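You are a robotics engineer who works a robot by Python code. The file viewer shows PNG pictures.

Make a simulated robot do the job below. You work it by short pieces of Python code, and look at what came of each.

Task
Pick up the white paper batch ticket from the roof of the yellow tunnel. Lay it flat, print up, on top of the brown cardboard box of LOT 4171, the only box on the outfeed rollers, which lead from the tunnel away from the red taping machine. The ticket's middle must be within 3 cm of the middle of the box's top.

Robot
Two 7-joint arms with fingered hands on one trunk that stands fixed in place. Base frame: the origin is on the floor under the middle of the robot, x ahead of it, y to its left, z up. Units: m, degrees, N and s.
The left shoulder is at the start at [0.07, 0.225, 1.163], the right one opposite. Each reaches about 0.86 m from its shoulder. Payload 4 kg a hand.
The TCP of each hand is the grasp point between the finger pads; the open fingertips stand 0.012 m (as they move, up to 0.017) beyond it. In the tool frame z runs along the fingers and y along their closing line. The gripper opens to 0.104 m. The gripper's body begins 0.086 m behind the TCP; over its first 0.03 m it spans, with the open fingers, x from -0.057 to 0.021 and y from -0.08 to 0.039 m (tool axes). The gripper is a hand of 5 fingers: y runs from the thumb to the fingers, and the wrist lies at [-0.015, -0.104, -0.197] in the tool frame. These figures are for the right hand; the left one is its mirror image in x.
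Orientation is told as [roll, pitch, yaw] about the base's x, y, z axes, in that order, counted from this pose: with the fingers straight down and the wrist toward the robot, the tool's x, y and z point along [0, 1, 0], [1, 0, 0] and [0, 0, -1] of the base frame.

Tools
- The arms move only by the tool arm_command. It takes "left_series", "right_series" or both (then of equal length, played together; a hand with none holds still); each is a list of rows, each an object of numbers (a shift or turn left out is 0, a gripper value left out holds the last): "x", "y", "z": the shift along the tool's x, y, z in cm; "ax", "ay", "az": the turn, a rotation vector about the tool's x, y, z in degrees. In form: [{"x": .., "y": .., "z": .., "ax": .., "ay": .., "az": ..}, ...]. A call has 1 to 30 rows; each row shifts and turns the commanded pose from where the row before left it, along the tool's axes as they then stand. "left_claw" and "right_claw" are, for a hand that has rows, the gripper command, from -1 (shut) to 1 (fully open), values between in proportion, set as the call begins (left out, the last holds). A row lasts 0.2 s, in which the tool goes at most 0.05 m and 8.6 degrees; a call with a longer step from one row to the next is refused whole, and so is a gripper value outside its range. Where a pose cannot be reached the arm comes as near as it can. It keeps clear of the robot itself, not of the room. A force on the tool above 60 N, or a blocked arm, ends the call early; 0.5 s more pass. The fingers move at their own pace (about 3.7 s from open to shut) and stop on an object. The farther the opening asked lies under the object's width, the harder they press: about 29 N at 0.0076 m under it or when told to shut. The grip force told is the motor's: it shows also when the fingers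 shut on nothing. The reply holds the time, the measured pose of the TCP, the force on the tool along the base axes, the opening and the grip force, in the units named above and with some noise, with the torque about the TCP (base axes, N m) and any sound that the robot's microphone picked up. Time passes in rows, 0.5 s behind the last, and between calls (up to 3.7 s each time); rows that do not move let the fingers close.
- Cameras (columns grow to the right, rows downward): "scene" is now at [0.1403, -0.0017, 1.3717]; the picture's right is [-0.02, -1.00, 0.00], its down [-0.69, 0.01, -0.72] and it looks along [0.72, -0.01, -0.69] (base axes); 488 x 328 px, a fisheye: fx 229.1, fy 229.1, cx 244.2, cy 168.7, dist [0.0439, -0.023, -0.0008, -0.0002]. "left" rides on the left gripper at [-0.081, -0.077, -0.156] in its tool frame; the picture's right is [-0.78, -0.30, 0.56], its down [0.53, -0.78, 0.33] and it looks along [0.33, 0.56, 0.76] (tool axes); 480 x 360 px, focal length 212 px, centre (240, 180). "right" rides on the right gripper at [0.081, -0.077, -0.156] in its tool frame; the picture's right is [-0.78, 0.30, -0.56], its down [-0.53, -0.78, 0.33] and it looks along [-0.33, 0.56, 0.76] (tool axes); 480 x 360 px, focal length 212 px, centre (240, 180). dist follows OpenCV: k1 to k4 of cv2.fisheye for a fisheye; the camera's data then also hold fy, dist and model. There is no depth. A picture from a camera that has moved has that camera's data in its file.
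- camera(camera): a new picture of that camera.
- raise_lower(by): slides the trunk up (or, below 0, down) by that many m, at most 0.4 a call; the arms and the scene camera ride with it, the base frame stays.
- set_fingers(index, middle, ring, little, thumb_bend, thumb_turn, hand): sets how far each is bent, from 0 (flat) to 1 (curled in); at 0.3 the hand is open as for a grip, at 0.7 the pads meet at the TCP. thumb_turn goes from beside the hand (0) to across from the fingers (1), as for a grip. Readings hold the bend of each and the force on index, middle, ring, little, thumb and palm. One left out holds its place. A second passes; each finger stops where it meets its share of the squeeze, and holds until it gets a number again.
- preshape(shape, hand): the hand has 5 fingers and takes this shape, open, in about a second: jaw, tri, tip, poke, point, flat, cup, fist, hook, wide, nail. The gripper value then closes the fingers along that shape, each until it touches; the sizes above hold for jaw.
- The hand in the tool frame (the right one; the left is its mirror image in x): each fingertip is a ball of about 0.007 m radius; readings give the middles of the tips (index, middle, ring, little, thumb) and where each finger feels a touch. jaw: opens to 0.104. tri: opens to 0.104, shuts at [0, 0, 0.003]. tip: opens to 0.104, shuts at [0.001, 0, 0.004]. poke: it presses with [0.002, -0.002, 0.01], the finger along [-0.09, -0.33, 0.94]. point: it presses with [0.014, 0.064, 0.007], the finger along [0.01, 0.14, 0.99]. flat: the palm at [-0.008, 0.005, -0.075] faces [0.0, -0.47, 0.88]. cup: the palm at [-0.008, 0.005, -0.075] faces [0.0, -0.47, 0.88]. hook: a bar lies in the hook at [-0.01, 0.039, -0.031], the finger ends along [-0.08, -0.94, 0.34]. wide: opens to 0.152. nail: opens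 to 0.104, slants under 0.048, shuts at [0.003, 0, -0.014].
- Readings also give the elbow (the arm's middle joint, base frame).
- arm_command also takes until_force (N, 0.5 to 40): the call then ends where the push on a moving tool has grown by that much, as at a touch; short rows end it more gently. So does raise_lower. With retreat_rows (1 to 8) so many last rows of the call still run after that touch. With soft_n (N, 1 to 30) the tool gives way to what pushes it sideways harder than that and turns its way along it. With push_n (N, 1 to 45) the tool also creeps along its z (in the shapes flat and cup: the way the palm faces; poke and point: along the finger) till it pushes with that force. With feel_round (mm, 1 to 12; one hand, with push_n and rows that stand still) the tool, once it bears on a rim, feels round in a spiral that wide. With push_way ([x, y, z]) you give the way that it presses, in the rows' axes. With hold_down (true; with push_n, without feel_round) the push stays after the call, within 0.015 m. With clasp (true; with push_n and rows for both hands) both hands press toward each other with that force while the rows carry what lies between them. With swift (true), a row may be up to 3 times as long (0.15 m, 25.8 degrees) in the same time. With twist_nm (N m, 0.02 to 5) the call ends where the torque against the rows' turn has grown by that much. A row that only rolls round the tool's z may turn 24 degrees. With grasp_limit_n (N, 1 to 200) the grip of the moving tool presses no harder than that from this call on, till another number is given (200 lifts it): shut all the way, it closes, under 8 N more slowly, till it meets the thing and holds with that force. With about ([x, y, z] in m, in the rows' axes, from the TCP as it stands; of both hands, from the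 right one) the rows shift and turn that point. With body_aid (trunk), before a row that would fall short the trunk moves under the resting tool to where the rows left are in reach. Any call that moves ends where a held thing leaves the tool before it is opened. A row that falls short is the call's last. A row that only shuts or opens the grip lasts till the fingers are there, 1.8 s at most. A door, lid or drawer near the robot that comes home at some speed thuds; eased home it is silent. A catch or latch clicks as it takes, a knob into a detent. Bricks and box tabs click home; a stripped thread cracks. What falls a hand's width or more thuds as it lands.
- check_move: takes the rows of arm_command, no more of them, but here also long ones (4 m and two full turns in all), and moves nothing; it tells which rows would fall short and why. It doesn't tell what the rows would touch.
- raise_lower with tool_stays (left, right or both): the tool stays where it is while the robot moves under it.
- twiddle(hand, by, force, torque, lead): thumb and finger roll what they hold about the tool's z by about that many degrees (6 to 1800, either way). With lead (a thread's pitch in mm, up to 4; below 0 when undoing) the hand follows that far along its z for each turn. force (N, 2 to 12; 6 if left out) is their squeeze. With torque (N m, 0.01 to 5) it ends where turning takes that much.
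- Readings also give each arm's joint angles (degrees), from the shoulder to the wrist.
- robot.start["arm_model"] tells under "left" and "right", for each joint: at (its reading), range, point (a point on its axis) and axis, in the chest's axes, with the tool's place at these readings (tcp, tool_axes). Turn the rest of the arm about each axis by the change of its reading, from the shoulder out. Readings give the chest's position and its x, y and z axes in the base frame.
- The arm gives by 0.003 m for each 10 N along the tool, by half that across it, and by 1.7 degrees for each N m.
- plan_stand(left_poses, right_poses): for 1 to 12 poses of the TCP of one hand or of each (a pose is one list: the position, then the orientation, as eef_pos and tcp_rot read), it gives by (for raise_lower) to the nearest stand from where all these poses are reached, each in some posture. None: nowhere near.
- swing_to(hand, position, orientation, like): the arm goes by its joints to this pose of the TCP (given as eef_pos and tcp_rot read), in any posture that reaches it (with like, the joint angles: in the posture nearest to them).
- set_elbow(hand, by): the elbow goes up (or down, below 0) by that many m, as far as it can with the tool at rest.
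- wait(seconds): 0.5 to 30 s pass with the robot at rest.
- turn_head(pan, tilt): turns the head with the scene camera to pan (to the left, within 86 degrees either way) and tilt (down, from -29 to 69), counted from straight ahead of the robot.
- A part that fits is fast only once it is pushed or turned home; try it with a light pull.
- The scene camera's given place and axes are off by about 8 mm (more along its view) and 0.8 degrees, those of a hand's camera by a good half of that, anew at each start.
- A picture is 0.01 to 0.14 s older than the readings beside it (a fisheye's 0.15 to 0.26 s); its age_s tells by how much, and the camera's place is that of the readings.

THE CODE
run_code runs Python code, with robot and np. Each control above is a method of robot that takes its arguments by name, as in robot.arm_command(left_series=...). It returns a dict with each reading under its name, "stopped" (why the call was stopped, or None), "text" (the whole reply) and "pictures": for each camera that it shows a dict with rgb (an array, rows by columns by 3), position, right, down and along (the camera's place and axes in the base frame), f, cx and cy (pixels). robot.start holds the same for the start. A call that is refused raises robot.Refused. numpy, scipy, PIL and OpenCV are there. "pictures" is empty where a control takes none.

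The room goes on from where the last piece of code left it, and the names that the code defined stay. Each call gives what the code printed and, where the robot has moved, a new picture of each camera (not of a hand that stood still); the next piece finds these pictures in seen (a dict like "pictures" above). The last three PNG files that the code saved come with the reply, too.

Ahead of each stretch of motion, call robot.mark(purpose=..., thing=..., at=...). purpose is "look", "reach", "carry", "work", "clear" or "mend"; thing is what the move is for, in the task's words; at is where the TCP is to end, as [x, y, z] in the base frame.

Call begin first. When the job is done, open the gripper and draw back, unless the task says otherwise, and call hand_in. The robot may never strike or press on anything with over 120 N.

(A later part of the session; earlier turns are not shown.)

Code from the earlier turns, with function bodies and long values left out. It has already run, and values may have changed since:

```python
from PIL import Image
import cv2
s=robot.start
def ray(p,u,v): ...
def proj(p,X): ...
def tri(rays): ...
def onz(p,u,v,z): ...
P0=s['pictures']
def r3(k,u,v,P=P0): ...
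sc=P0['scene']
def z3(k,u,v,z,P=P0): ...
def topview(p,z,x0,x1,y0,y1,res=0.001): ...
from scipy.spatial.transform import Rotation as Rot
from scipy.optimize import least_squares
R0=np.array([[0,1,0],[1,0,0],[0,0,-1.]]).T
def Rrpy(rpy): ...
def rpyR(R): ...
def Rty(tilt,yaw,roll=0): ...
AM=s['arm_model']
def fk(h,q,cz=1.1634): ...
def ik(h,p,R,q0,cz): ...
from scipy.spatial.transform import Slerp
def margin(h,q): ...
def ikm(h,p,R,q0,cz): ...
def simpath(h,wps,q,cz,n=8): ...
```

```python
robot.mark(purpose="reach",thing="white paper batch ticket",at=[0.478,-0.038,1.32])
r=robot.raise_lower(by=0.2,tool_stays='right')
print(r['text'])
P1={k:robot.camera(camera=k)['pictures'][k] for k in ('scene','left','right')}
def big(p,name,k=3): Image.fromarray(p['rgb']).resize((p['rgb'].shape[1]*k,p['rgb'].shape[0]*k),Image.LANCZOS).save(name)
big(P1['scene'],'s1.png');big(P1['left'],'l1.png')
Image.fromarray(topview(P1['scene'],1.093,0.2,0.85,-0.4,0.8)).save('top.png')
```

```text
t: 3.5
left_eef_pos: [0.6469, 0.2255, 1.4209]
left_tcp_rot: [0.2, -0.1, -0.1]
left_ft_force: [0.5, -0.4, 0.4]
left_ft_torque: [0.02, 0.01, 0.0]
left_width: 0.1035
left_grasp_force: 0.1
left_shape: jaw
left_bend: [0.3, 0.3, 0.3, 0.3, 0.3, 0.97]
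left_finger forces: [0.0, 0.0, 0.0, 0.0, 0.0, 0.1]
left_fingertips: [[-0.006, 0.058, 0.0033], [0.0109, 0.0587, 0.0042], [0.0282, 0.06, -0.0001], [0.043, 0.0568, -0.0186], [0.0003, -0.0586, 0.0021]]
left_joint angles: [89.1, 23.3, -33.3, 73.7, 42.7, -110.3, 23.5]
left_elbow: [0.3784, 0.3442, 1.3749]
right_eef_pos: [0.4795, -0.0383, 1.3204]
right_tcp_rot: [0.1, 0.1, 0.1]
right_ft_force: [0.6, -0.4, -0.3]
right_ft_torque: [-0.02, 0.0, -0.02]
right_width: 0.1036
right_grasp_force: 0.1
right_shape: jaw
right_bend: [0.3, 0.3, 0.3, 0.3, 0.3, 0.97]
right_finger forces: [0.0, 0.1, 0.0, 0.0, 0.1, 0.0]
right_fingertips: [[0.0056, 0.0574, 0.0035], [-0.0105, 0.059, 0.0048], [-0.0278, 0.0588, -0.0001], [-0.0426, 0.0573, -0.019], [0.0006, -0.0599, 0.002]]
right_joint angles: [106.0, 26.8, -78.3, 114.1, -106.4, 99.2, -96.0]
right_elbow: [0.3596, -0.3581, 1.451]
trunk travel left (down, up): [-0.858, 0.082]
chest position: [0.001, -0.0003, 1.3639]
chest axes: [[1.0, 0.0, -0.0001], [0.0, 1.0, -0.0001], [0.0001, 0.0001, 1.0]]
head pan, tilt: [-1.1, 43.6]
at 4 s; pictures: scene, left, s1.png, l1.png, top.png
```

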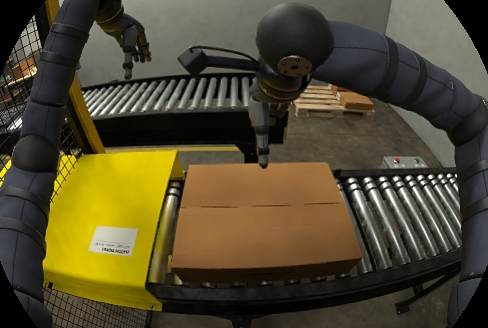

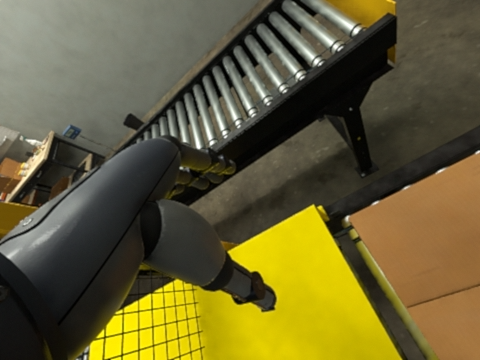

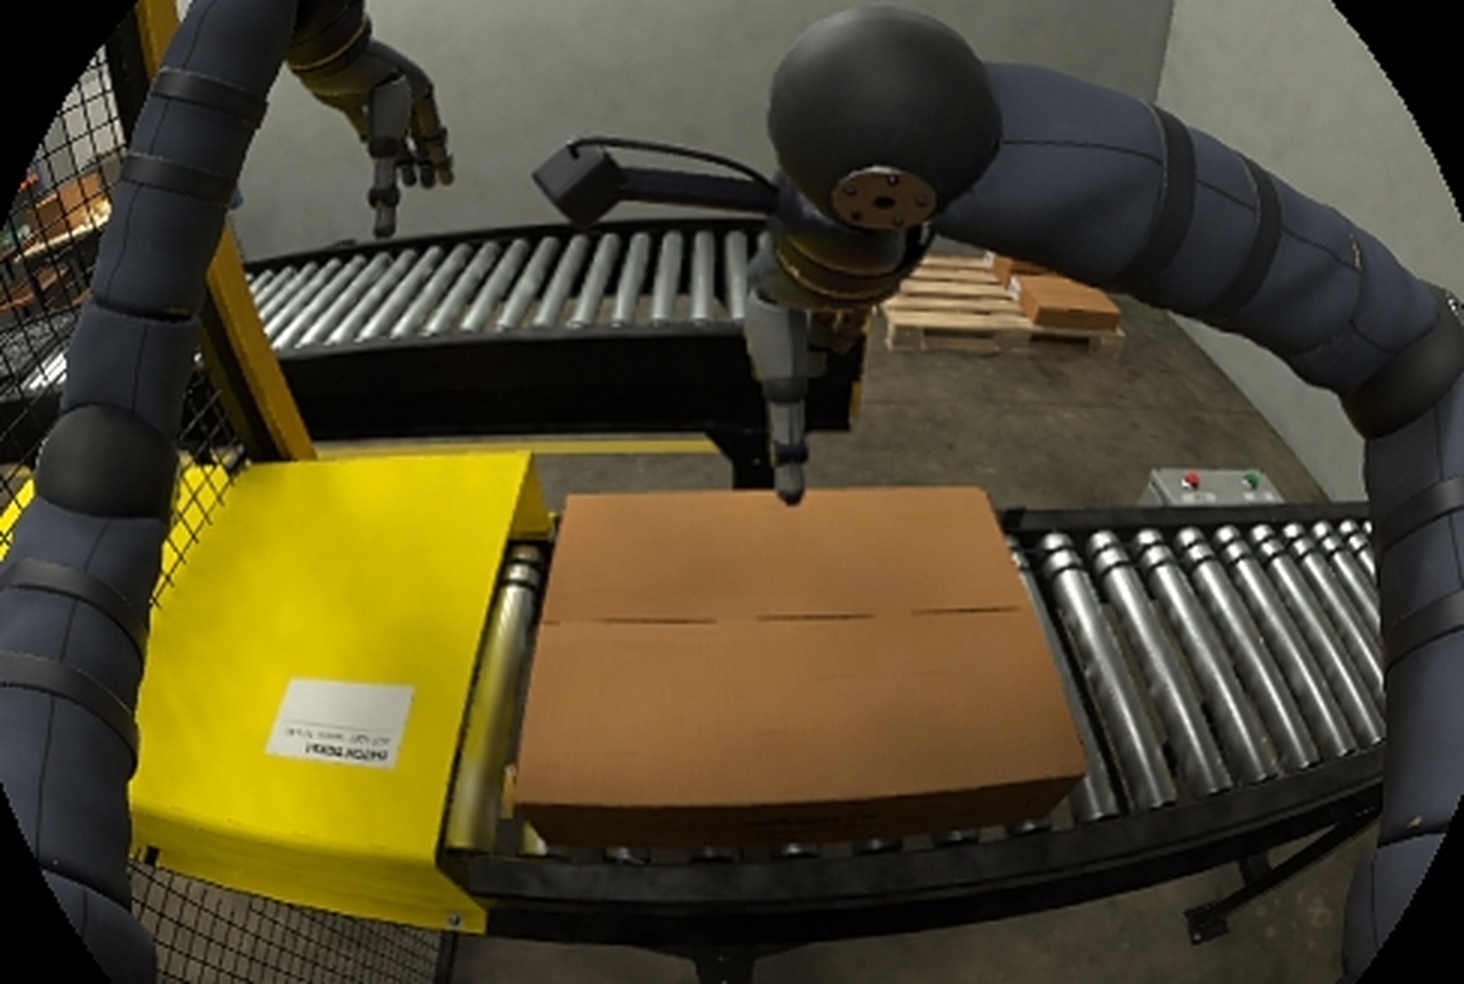

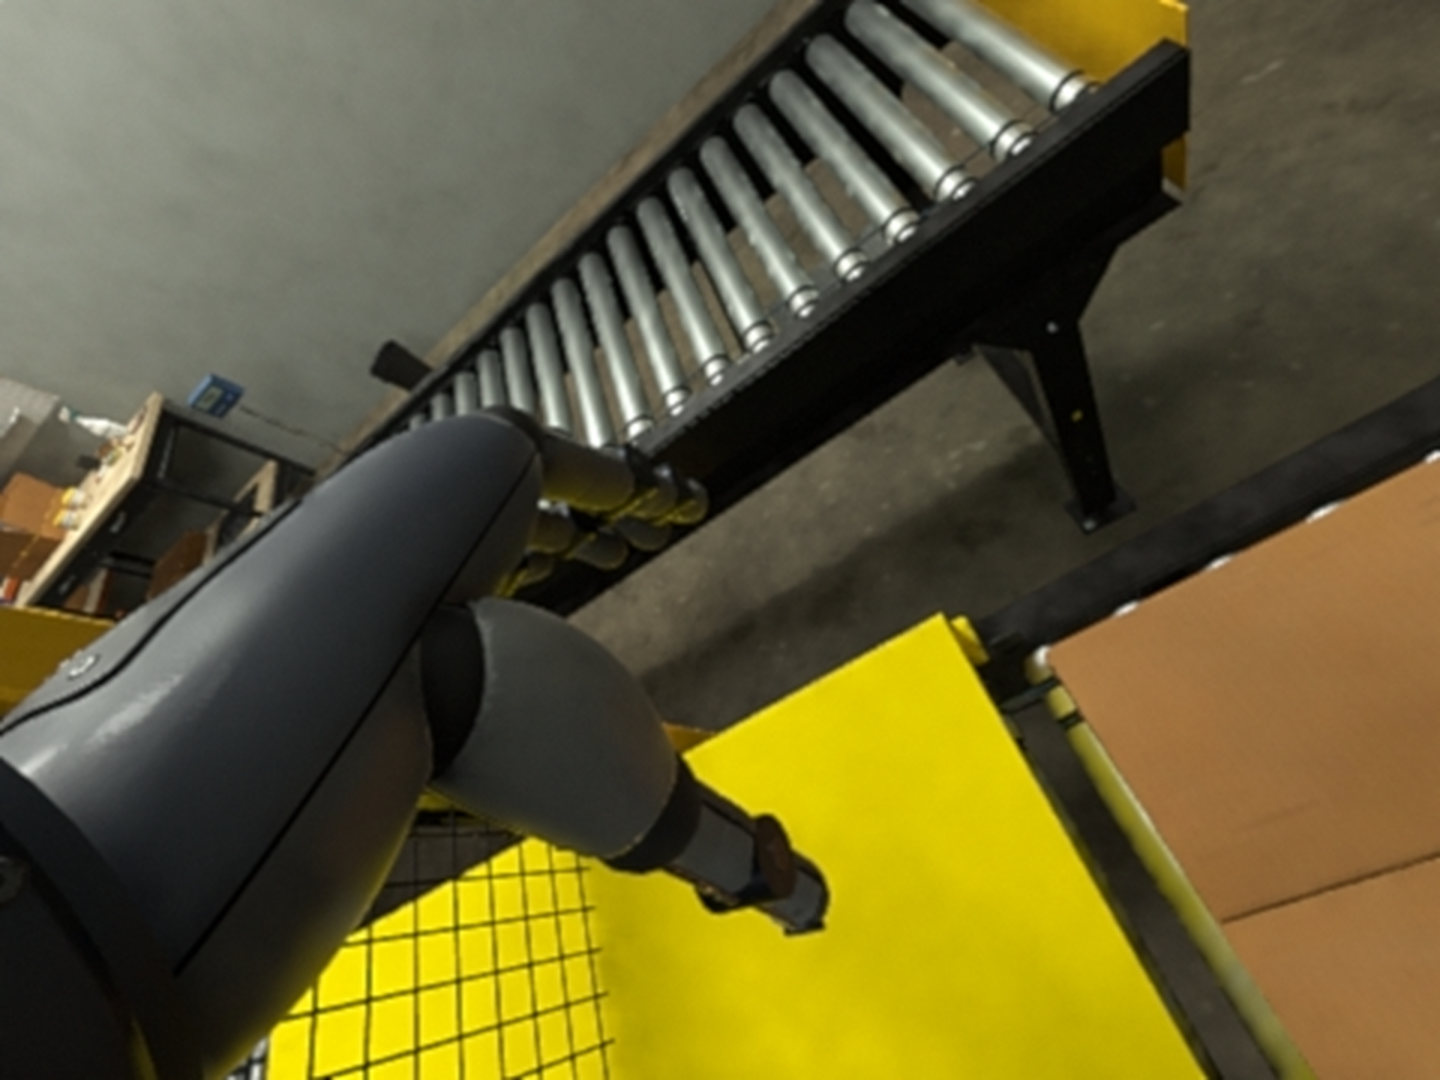

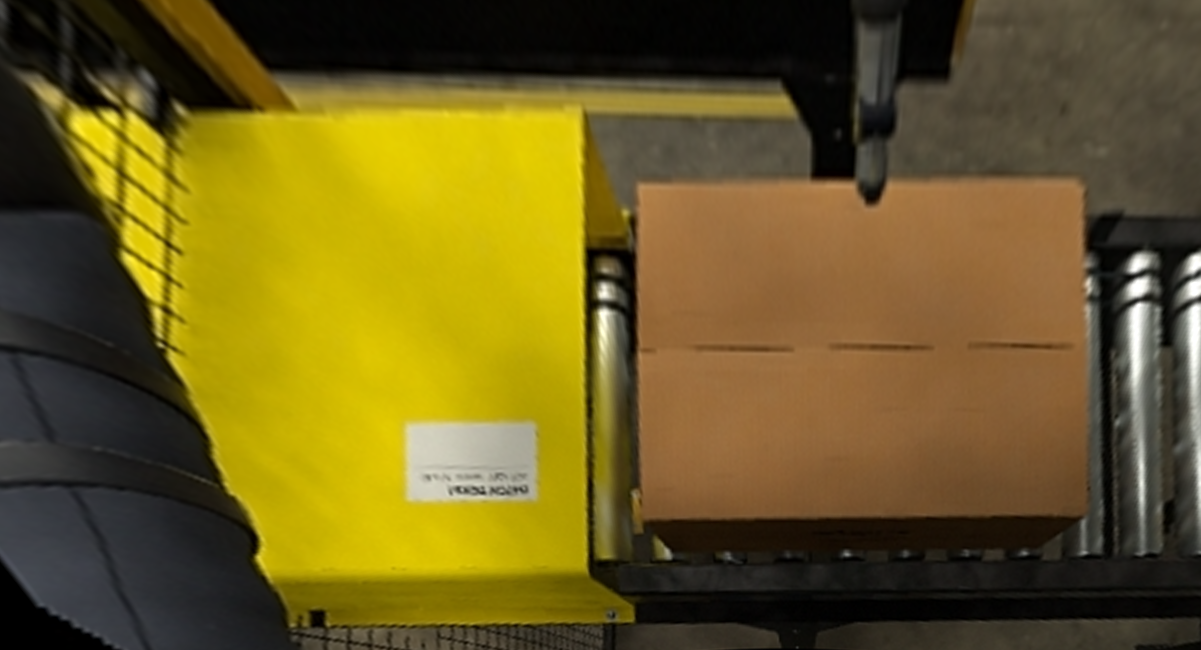

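```python
def c3(u,v): return ((u+.5)/3-.5,(v+.5)/3-.5)
OBS=[]
def add(cam,p,**k):
    for n,uv in k.items(): OBS.append((cam,p,n,c3(*uv)))
add('scene',P0['scene'],rFR=(497,291),rNR=(300,738),bFL=(535,330),bFR=(1032,332),bNR=(1208,625),bNL=(424,655),bS=(487,449),tFR=(315,513),tNR=(271,608))
add('scene',P1['scene'],rFR=(531,452),rNR=(436,856),bFL=(567,495),bFR=(985,487),bNR=(1086,773),bNL=(514,803),bS=(544,622),tFR=(414,686),tNR=(393,770),tNL=(263,754),tFL=(293,678))
add('left',P0['left'],rFR=(830,521),bFL=(973,566),bS=(1243,1001))
add('left',P1['left'],rFR=(942,613),bFL=(1046,650),bS=(1223,922))
add('right',P0['right'],rFR=(360,188),bFL=(378,299),bS=(177,484))
def corr(p,e):
    B=np.array([p['right'],p['down'],p['along']]).T
    B2=B@Rot.from_rotvec(e[3:]).as_matrix()
    q=dict(p); q['position']=p['position']+B@e[:3]; q['right'],q['down'],q['along']=B2.T
    return q
def tipw(r,h,i): return np.array(r[h+'_eef_pos'])+Rrpy(r[h+'_tcp_rot'])@np.array(r[h+'_fingertips'][i])
r1=r
KN=[('scene',P0['scene'],tipw(s,'right',4),c3(816,88)),('scene',P0['scene'],tipw(s,'left',4),c3(385,226)),('scene',P1['scene'],tipw(r1,'right',4),c3(791,490)),
    ('right',P0['right'],tipw(s,'right',4),c3(632,890)),('right',P0['right'],tipw(s,'right',0),c3(756,497)),('right',P0['right'],tipw(s,'left',4),c3(92,96)),
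    ('left',P0['left'],tipw(s,'left',4),c3(803,905)),('left',P0['left'],tipw(s,'left',0),c3(686,500))]
cams=['scene','left','right']
def BA():
    names=sorted({o[2] for o in OBS})
    def unpack(x):
        E={c:x[6*i:6*i+6] for i,c in enumerate(cams)}; zr,zb=x[18:20]
        X={n:np.r_[x[20+2*i:22+2*i],zb if n[0]=='b' else zr] for i,n in enumerate(names)}
        return E,X
    def f(x):
        E,X=unpack(x); res=[]
        for c,p,n,uv in OBS: res+=list((proj(corr(p,E[c]),X[n])-uv)/0.6)
        for c,p,Y,uv in KN: res+=list((proj(corr(p,E[c]),Y)-uv)/1.5)
        for c in cams:
            k=1 if c=='scene' else .55
            res+=list(E[c][:3]/(np.array([.005,.005,.009])*k))+list(E[c][3:]/(np.radians(.5)*k))
        return np.array(res)
    x0=np.r_[np.zeros(18),1.09,1.077,np.concatenate([onz(*[(o[1],*o[3]) for o in OBS if o[2]==n][0],1.085)[:2] for n in names])]
    o=least_squares(f,x0,loss='soft_l1',x_scale=0.01); E,X=unpack(o.x)
    sd=np.sqrt(np.diag(np.linalg.inv(o.jac.T@o.jac)))
    print('cost',o.cost,'sd z',sd[18:20]); print(o.fun.round(1))
    return E,X
E,X=BA()
for k in E: print(k,E[k][:3],np.degrees(E[k][3:]))
for k in X: print(k,X[k])
im=cv2.resize(P1['right']['rgb'],None,fx=3,fy=3,interpolation=cv2.INTER_CUBIC)
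for i in range(5):
    pc=corr(P1['right'],E['right']);Y=tipw(r1,'right',i);u=proj(pc,Y)*3+1
    cv2.circle(im,tuple(u.round().astype(int)),int(3*212*.007/((Y-pc['position'])@pc['along'])),(255,0,0),1)
Image.fromarray(im).save('r1.png')
```

```text
cost 20.269128855241828 sd z [0.0026 0.002 ]
[-0.1 -0.3 -0.1 -1.1  0.4  0.5 -0.2 -0.4 -0.1 -0.1 -0.2  0.2 -0.1  0.3
  0.2  0.6 -0.2  0.6  0.3 -0.3  0.2  7.1  0.4 -0.4  0.2  0.3  0.1  0.2
  0.2 -0.3 -2.1 -0.1 -0.3 -0.6  0.3 -1.   0.  -0.   0.  -0.  -0.8  0.
  0.1 -0.1  1.1 -0.5  0.   0.8 -0.1  0.2 -0.7  0.1  0.5  0.7 -0.3 -0.5
 -0.2 -0.1  0.   0.3  0.3 -0.3 -0.1  0.1  0.9 -0.5 -0.7  0.8 -0.5  0.2
 -0.4 -0.4  0.6  0.5 -0.5  0.2  1.8  0.4  1.   0.5  0.2 -0.5  3.1 -1.
 -1.1 -0.1 -0.4  0.5  1.9 -0.5 -0.6 -0.4]
scene [-0.0027  0.0011  0.0165] [0.2232 0.5187 0.2346]
left [ 0.0005 -0.0013  0.0154] [-0.2859 -0.2901 -0.0404]
right [-0.001   0.0015  0.0095] [-0.1274 -0.1706 -0.122 ]
bFL [0.7002 0.1637 1.0657]
bFR [ 0.7002 -0.3013  1.0657]
bNL [0.3506 0.1611 1.0657]
bNR [ 0.351  -0.2951  1.0657]
bS [0.5271 0.1651 1.0657]
rFR [0.7528 0.2112 1.0847]
rNR [0.2859 0.2068 1.0847]
tFL [0.4415 0.387  1.0847]
tFR [0.4428 0.2617 1.0847]
tNL [0.3625 0.3894 1.0847]
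tNR [0.3639 0.2596 1.0847]
at 4 s; pictures: r1.png
```

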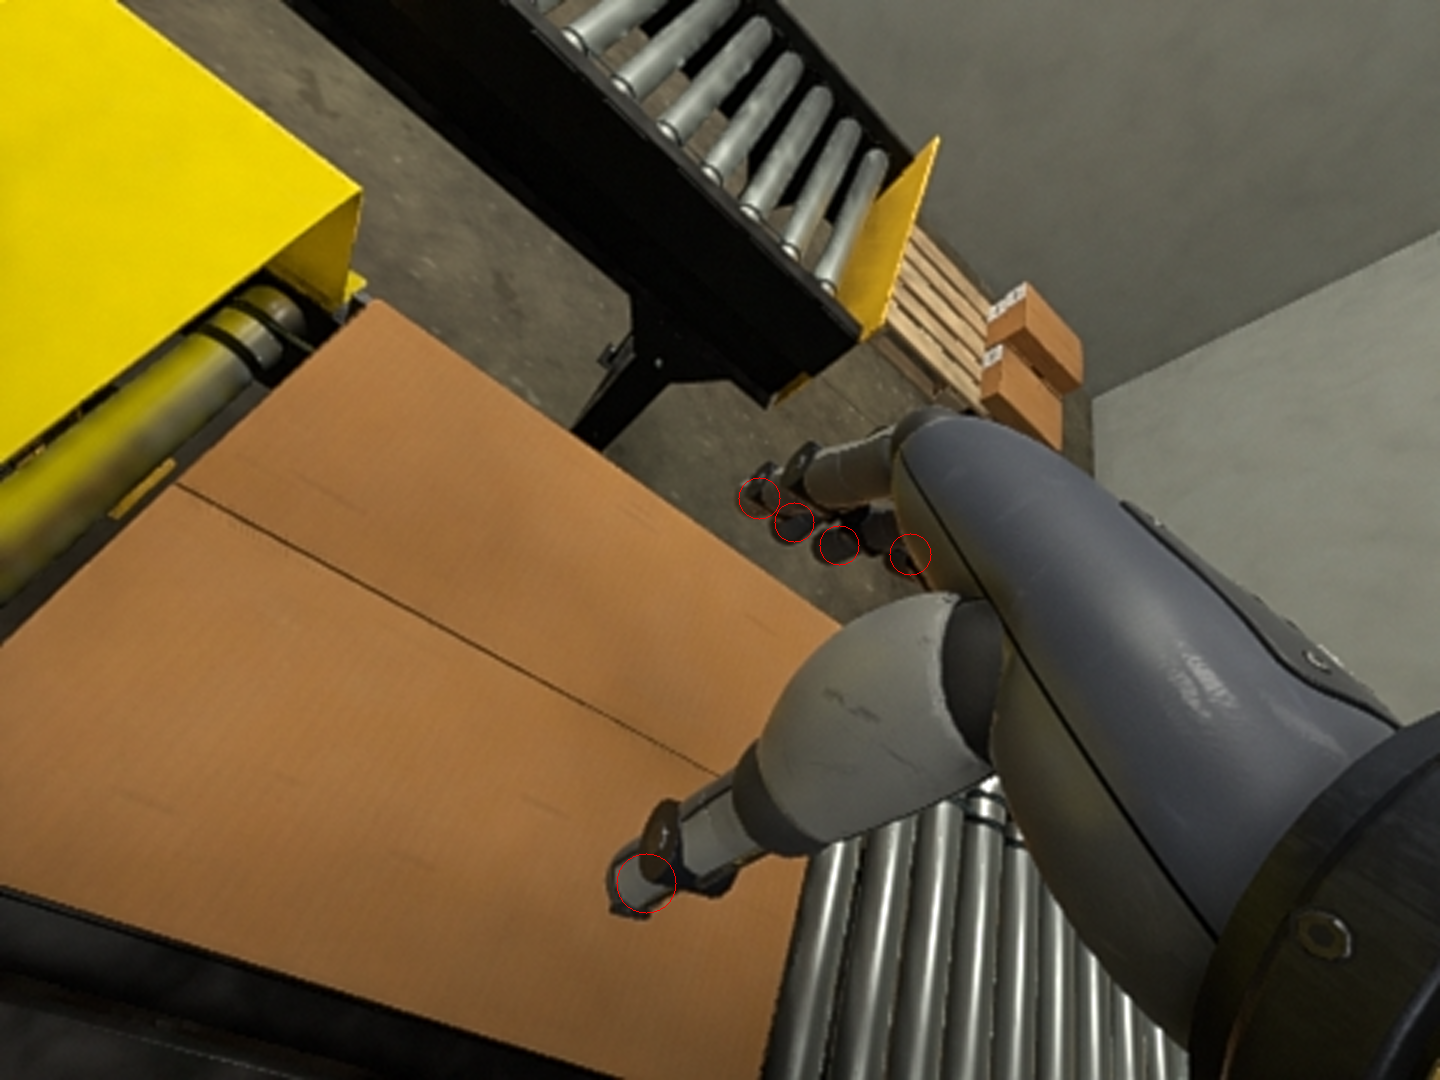

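```python
OBS=[o for o in OBS if o[2]!='rNR']
def corr(p,e):
    B=np.array([p['right'],p['down'],p['along']]).T
    B2=B@Rot.from_rotvec(e[3:6]).as_matrix()
    q=dict(p); q['position']=p['position']+B@e[:3]; q['right'],q['down'],q['along']=B2.T
    q['f']=p['f']*(1+e[6])
    if 'fy' in p: q['fy']=p['fy']*(1+e[6])
    return q
ZR=None
def BA():
    names=sorted({o[2] for o in OBS})
    def unpack(x):
        E={c:x[7*i:7*i+7] for i,c in enumerate(cams)}; zr,zb=x[21:23]
        X={n:np.r_[x[23+2*i:25+2*i],zb if n[0]=='b' else zr] for i,n in enumerate(names)}
        return E,X
    def f(x):
        E,X=unpack(x); res=[]
        for c,p,n,uv in OBS: res+=list((proj(corr(p,E[c]),X[n])-uv)/0.6)
        for c,p,Y,uv in KN: res+=list((proj(corr(p,E[c]),Y)-uv)/2.5)
        for c in cams:
            k=1 if c=='scene' else .55
            res+=list(E[c][:3]/(np.array([.005,.005,.012])*k))+list(E[c][3:6]/(np.radians(.5)*k))+[E[c][6]/0.01]
        if ZR: res.append((x[21]-ZR)/0.001)
        return np.array(res)
    x0=np.r_[np.zeros(21),1.09,1.077,np.concatenate([onz(*[(o[1],*o[3]) for o in OBS if o[2]==n][0],1.085)[:2] for n in names])]
    o=least_squares(f,x0,x_scale=0.01); E,X=unpack(o.x)
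    sd=np.sqrt(np.diag(np.linalg.inv(o.jac.T@o.jac)))
    print('cost',o.cost,'sd z',sd[21:23],'max',abs(o.fun).max())
    for k in E: print(k,E[k][:3],np.degrees(E[k][3:6]),E[k][6].round(4))
    for k in X: print(k,X[k])
    return E,X
E,X=BA()
def pose(r,h='right'): return np.array(r[h+'_eef_pos']),Rrpy(r[h+'_tcp_rot'])
def rows_of(p,R,poses):
    out=[]
    for p2,R2 in poses:
        d=R.T@(np.array(p2)-p)*100; a=Rot.from_matrix(R.T@R2).as_rotvec(degrees=True)
        out.append(dict(zip(('x','y','z','ax','ay','az'),map(float,np.r_[d,a])))); p,R=np.array(p2),R2
    return out
p,R=pose(r1)
pc=corr(P1['right'],E['right'])
for n,uv in dict(tip=(632,890),ip=(685,850),mcp=(775,795),ball=(880,720),base=(985,680)).items():
    o,d=ray(pc,*c3(*uv)); o=R.T@(o-p); d=R.T@d; t=(0.002-o[0])/d[0]; print(n,o+d*t)
for yaw in (80,85):
  for xp in (0.33,0.40):
    c=robot.check_move(right_series=rows_of(p,R,[([0.40,0.275,1.125],Rty(-5,yaw)),([0.40,0.275,1.10],Rty(-5,yaw)),([xp,0.195,1.10],Rty(-5,yaw)),([xp,0.197,1.09],Rty(45,90)),([xp+.03,0.16,1.21],Rty(45,85)),([0.51,-0.06,1.2],Rty(45,75)),([0.51,-0.11,1.085],Rty(45,75))]))
    print(yaw,xp,c['text'])
print(robot.camera(camera='right').keys())
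```

```text
cost 12.936310049963165 sd z [0.0029 0.0024] max 1.9361766146649309
scene [-0.0027  0.0014  0.0141] [0.3019 0.5152 0.3473] 0.0032
left [ 0.0001 -0.0018  0.0128] [-0.2938 -0.2122 -0.0333] 0.0053
right [-0.001   0.0013  0.0079] [-0.1383 -0.0884 -0.1007] 0.0027
bFL [0.6997 0.163  1.0671]
bFR [ 0.6983 -0.3004  1.0671]
bNL [0.3502 0.1611 1.0671]
bNR [ 0.3496 -0.2937  1.0671]
bS [0.5267 0.1644 1.0671]
rFR [0.7521 0.2102 1.0866]
tFL [0.4417 0.3865 1.0866]
tFR [0.4423 0.2613 1.0866]
tNL [0.3628 0.3889 1.0866]
tNR [0.3634 0.2592 1.0866]
tip [ 0.002  -0.0625  0.0043]
ip [ 0.002  -0.0529 -0.0136]
mcp [ 0.002  -0.0416 -0.0409]
ball [ 0.002  -0.0288 -0.0659]
base [ 0.002  -0.0248 -0.087 ]
80 0.33 every row is in reach
right fingertips at the last pose, as now bent (base frame): [[0.515, -0.067, 1.125], [0.532, -0.07, 1.125], [0.548, -0.078, 1.127], [0.558, -0.096, 1.139], [0.5, -0.15, 1.043]]
80 0.4 every row is in reach
right fingertips at the last pose, as now bent (base frame): [[0.515, -0.067, 1.124], [0.532, -0.07, 1.124], [0.548, -0.078, 1.127], [0.558, -0.096, 1.139], [0.5, -0.15, 1.043]]
85 0.33 right hand would fall short: row 2 (row 2: joint 7 at its end (1 is at the shoulder); short by 0.014 m and 1.0 degrees; another posture of the arm reaches the last pose; with body_aid the robot looks for a place from which the rows are in reach)
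right fingertips at the last pose, as now bent (base frame): [[0.515, -0.067, 1.124], [0.532, -0.07, 1.124], [0.548, -0.078, 1.127], [0.558, -0.096, 1.139], [0.499, -0.15, 1.043]]
85 0.4 right hand would fall short: row 2 (row 2: joint 7 at its end (1 is at the shoulder); short by 0.014 m and 1.0 degrees; another posture of the arm reaches the last pose; with body_aid the robot looks for a place from which the rows are in reach)
right fingertips at the last pose, as now bent (base frame): [[0.515, -0.067, 1.124], [0.532, -0.07, 1.125], [0.548, -0.077, 1.127], [0.558, -0.096, 1.139], [0.5, -0.15, 1.043]]
dict_keys(['stopped', 'text', 'taken', 'pictures'])
at 4 s; pictures: scene
```

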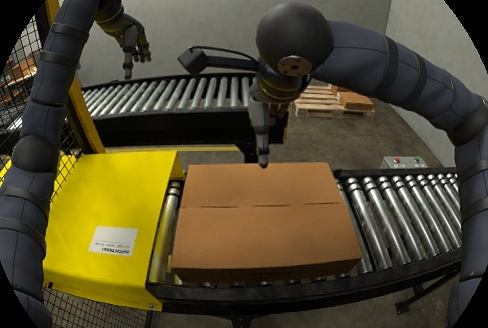

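```python
def ease(n): 
    t=np.linspace(0,1,n+1)[1:]; return t*t*(3-2*t)
def bez(pts,t):
    pts=[np.array(a,float) for a in pts]
    while len(pts)>1: pts=[a+(b-a)*t for a,b in zip(pts[:-1],pts[1:])]
    return pts[0]
def curve(p,R,ctrl,R2,n):
    sl=Slerp([0,1],Rot.from_matrix([R,R2]))
    return [(bez([p]+ctrl,t),sl(min(t,1)).as_matrix()) for t in ease(n)]
def show(r):
    print('stopped',r['stopped'])
    print('\n'.join(l for l in r['text'].split('\n') if not l.startswith(('left_','trunk','chest axes','head'))))
p,R=pose(r1)
tgt=[0.396,0.275,1.122]
path=curve(p,R,[[0.41,0.24,1.23],tgt],Rty(-5,78),16)
rows=rows_of(p,R,path)
c=robot.check_move(right_series=rows); print(c['text'])
if c['text'].startswith('every'):
    robot.mark(purpose="reach",thing="white paper batch ticket",at=tgt)
    r=robot.arm_command(right_series=rows,right_claw=-0.385); show(r); r2=r
    P2={k:robot.camera(camera=k)['pictures'][k] for k in ('scene','right')}
    big(P2['scene'],'s.png');big(P2['right'],'r.png')
```

```text
every row is in reach
right fingertips at the last pose, as now bent (base frame): [[0.403, 0.332, 1.114], [0.42, 0.329, 1.113], [0.436, 0.326, 1.117], [0.451, 0.323, 1.136], [0.384, 0.217, 1.125]]
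stopped None
t: 7.2
right_eef_pos: [0.3958, 0.2735, 1.1226]
right_tcp_rot: [-0.3, 5.3, 77.6]
right_ft_force: [0.3, 0.8, -0.7]
right_ft_torque: [-0.03, 0.02, 0.02]
right_width: 0.0336
right_grasp_force: 0.0
right_shape: jaw
right_bend: [0.58, 0.58, 0.58, 0.58, 0.57, 1.0]
right_finger forces: [0.0, 0.0, 0.1, 0.1, 0.1, 0.1]
right_fingertips: [[0.0063, 0.0232, 0.0041], [-0.0112, 0.0234, 0.0025], [-0.0268, 0.0244, -0.0005], [-0.0424, 0.0262, -0.0125], [-0.0001, -0.0232, 0.0031]]
right_joint angles: [86.1, -14.4, -91.5, 77.8, -102.8, 58.1, -162.7]
right_elbow: [0.382, -0.1211, 1.3338]
right joints allow a turn about the tool's z of: [40.0, 0.0]
chest position: [0.0003, 0.0006, 1.3588]
at 7 s; pictures: scene, right, s.png, r.png
```

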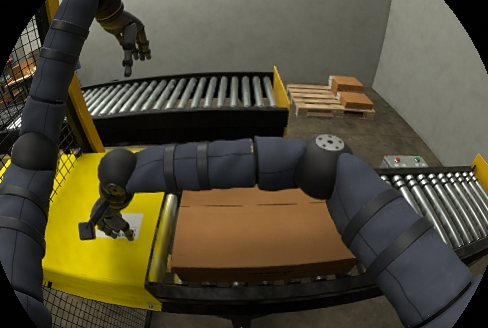

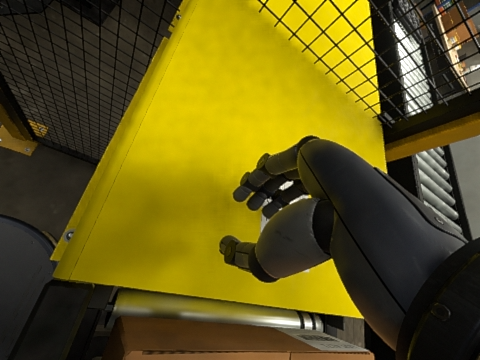

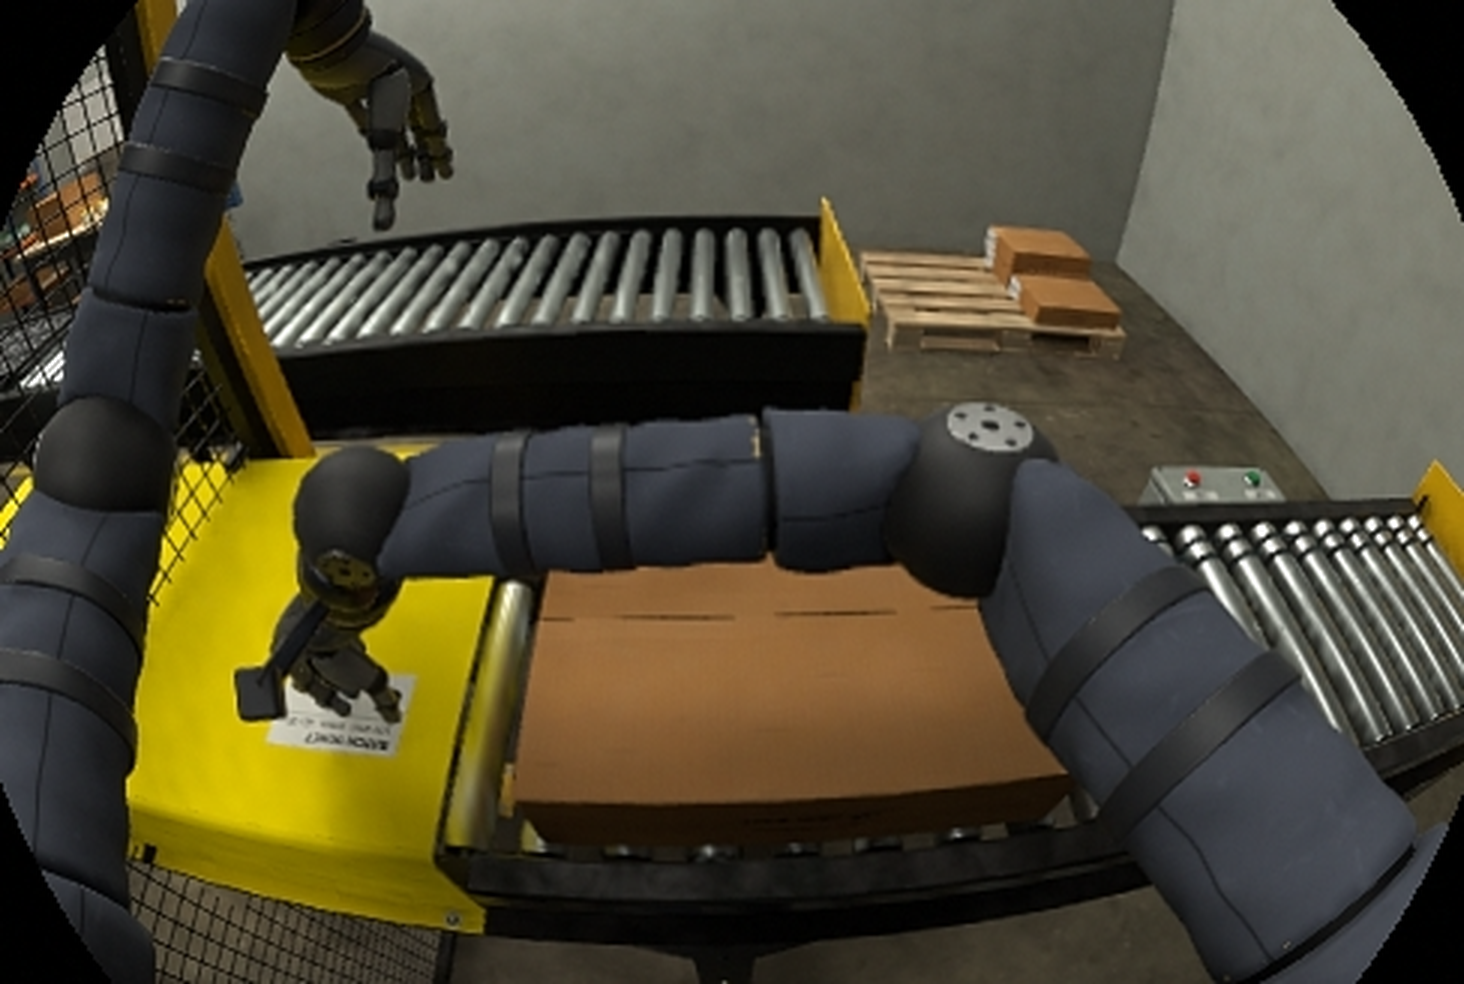

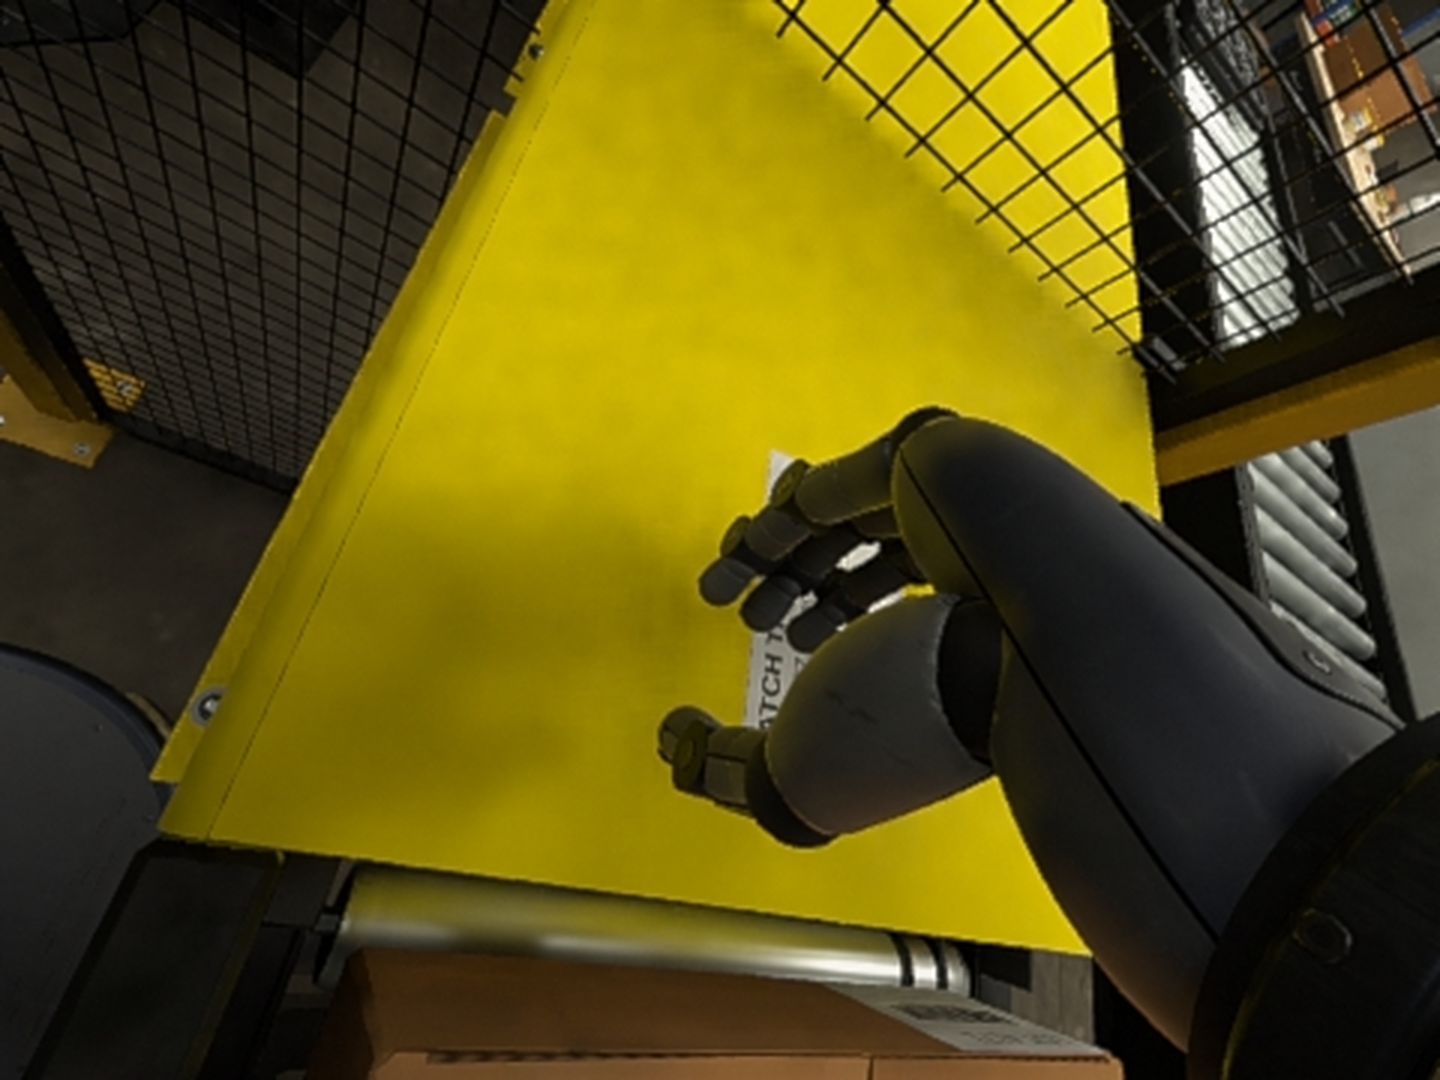

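```python
add('right',P2['right'],tNL=(771,449),bNL=(395,1052),bS=(868,1057),bFL=(1120,1060))
KN=[k for k in KN if k[0]=='scene' or k[3] in (c3(756,497),c3(686,500))]
KN+=[('right',P2['right'],tipw(r2,'right',0),c3(720,584)),('right',P2['right'],tipw(r2,'right',1),c3(762,611)),('right',P2['right'],tipw(r2,'right',2),c3(807,632)),('right',P2['right'],tipw(r2,'right',4),c3(686,734))]
E,X=BA()
pc=corr(P2['right'],E['right']); zr=X['tFL'][2]
for uv in [(207,840),(600,889),(900,929),(1088,955),(345,490),(465,240)]: print(uv,onz(pc,*c3(*uv),zr))
p,R=pose(r2)
for roll in (-5,5):
    Rn=Rty(-5,77,roll); print(roll,[(Rn@np.array(t)).round(4).tolist() for t in r2['right_fingertips']])
    print(robot.check_move(right_series=rows_of(p,R,[([0.396,0.275,1.105],Rn),([0.396,0.275,1.09],Rn),([0.34,0.195,1.095],Rn)]))['text'])
Image.fromarray(P2['right']['rgb'][315:360,265:385]).resize((1200,450),Image.BICUBIC).save('lab.png')
```

```text
cost 377.57314422317995 sd z [0.0027 0.0023] max 17.578581025813758
scene [-0.0133  0.0028  0.0085] [0.4706 1.2744 1.5512] 0.0472
left [ 0.0014 -0.0035  0.0122] [-0.0543 -0.1727  0.018 ] 0.0047
right [-0.001  -0.0024  0.003 ] [-0.4589  0.5803 -0.8288] 0.0062
bFL [0.702  0.1601 1.0664]
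bFR [ 0.6853 -0.2875  1.0664]
bNL [0.3546 0.1634 1.0664]
bNR [ 0.3487 -0.2759  1.0664]
bS [0.528  0.1622 1.0664]
rFR [0.7571 0.2075 1.0816]
tFL [0.4637 0.3839 1.0816]
tFR [0.4576 0.2622 1.0816]
tNL [0.4178 0.3819 1.0816]
tNR [0.3791 0.2627 1.0816]
(207, 840) [0.2937 0.2083 1.0816]
(600, 889) [0.3933 0.2087 1.0816]
(900, 929) [0.5223 0.2084 1.0816]
(1088, 955) [0.6517 0.2077 1.0816]
(345, 490) [0.2886 0.2984 1.0816]
(465, 240) [0.2889 0.3974 1.0816]
-5 [[-0.0007, 0.0235, -0.0066], [0.0163, 0.02, -0.0035], [0.0315, 0.0179, 0.0007], [0.0463, 0.0175, 0.0138], [-0.0049, -0.0229, -0.001]]
every row is in reach
right fingertips at the last pose, as now bent (base frame): [[0.341, 0.219, 1.088], [0.357, 0.216, 1.09], [0.373, 0.214, 1.094], [0.387, 0.213, 1.107], [0.336, 0.172, 1.093]]
5 [[-0.0013, 0.0237, -0.0055], [0.0158, 0.02, -0.0055], [0.0315, 0.0175, -0.004], [0.0483, 0.0164, 0.0064], [-0.0054, -0.0227, -0.0011]]
every row is in reach
right fingertips at the last pose, as now bent (base frame): [[0.34, 0.219, 1.089], [0.356, 0.216, 1.088], [0.373, 0.213, 1.089], [0.389, 0.212, 1.1], [0.335, 0.172, 1.093]]
at 8 s; pictures: scene, lab.png
```

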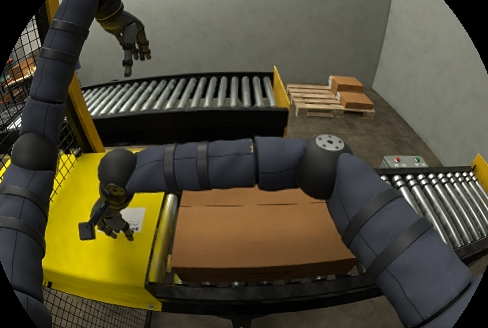

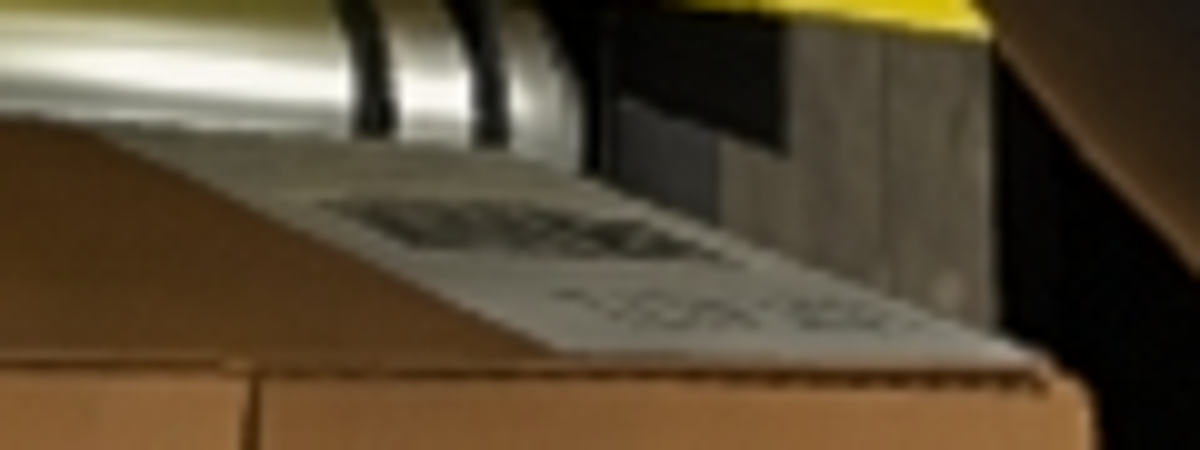

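```python
OBS=[o for o in OBS if not(o[2]=='tNL' and o[0]=='right')]
E,X=BA(); zr=X['tFL'][2]
Q=[robot.camera(camera=k) for k in ('scene','right')]
print([(q['text'],q['taken']) for q in Q])
P3={k:q['pictures'][k] for k,q in zip(('scene','right'),Q)}
ims=[topview(corr(pp,E[c]),zr,0.25,0.8,0.15,0.5) for c,pp in [('scene',P1['scene']),('scene',P2['scene']),('right',P2['right']),('scene',P3['scene']),('right',P3['right'])]]
Image.fromarray(np.hstack(ims)).save('top.png')
big(P3['scene'],'s.png');big(P3['right'],'r.png')
```

```text
cost 20.937302242237248 sd z [0.0029 0.0024] max 2.2313865811907014
scene [-0.004  -0.0006  0.0163] [0.0806 0.6924 0.4501] 0.0054
left [ 0.002  -0.002   0.0103] [-0.2979 -0.2206 -0.1513] 0.0055
right [0.0004 0.0009 0.0022] [-0.2801  0.251  -0.6136] 0.0092
bFL [0.6986 0.1606 1.0667]
bFR [ 0.696  -0.2993  1.0667]
bNL [0.3534 0.1615 1.0667]
bNR [ 0.3505 -0.2926  1.0667]
bS [0.525  0.1616 1.0667]
rFR [0.7516 0.2082 1.0855]
tFL [0.4444 0.3851 1.0855]
tFR [0.4447 0.2602 1.0855]
tNL [0.366  0.388  1.0855]
tNR [0.3662 0.2587 1.0855]
[('taken', ''), ('taken', '')]
at 8 s; pictures: top.png, s.png, r.png
```

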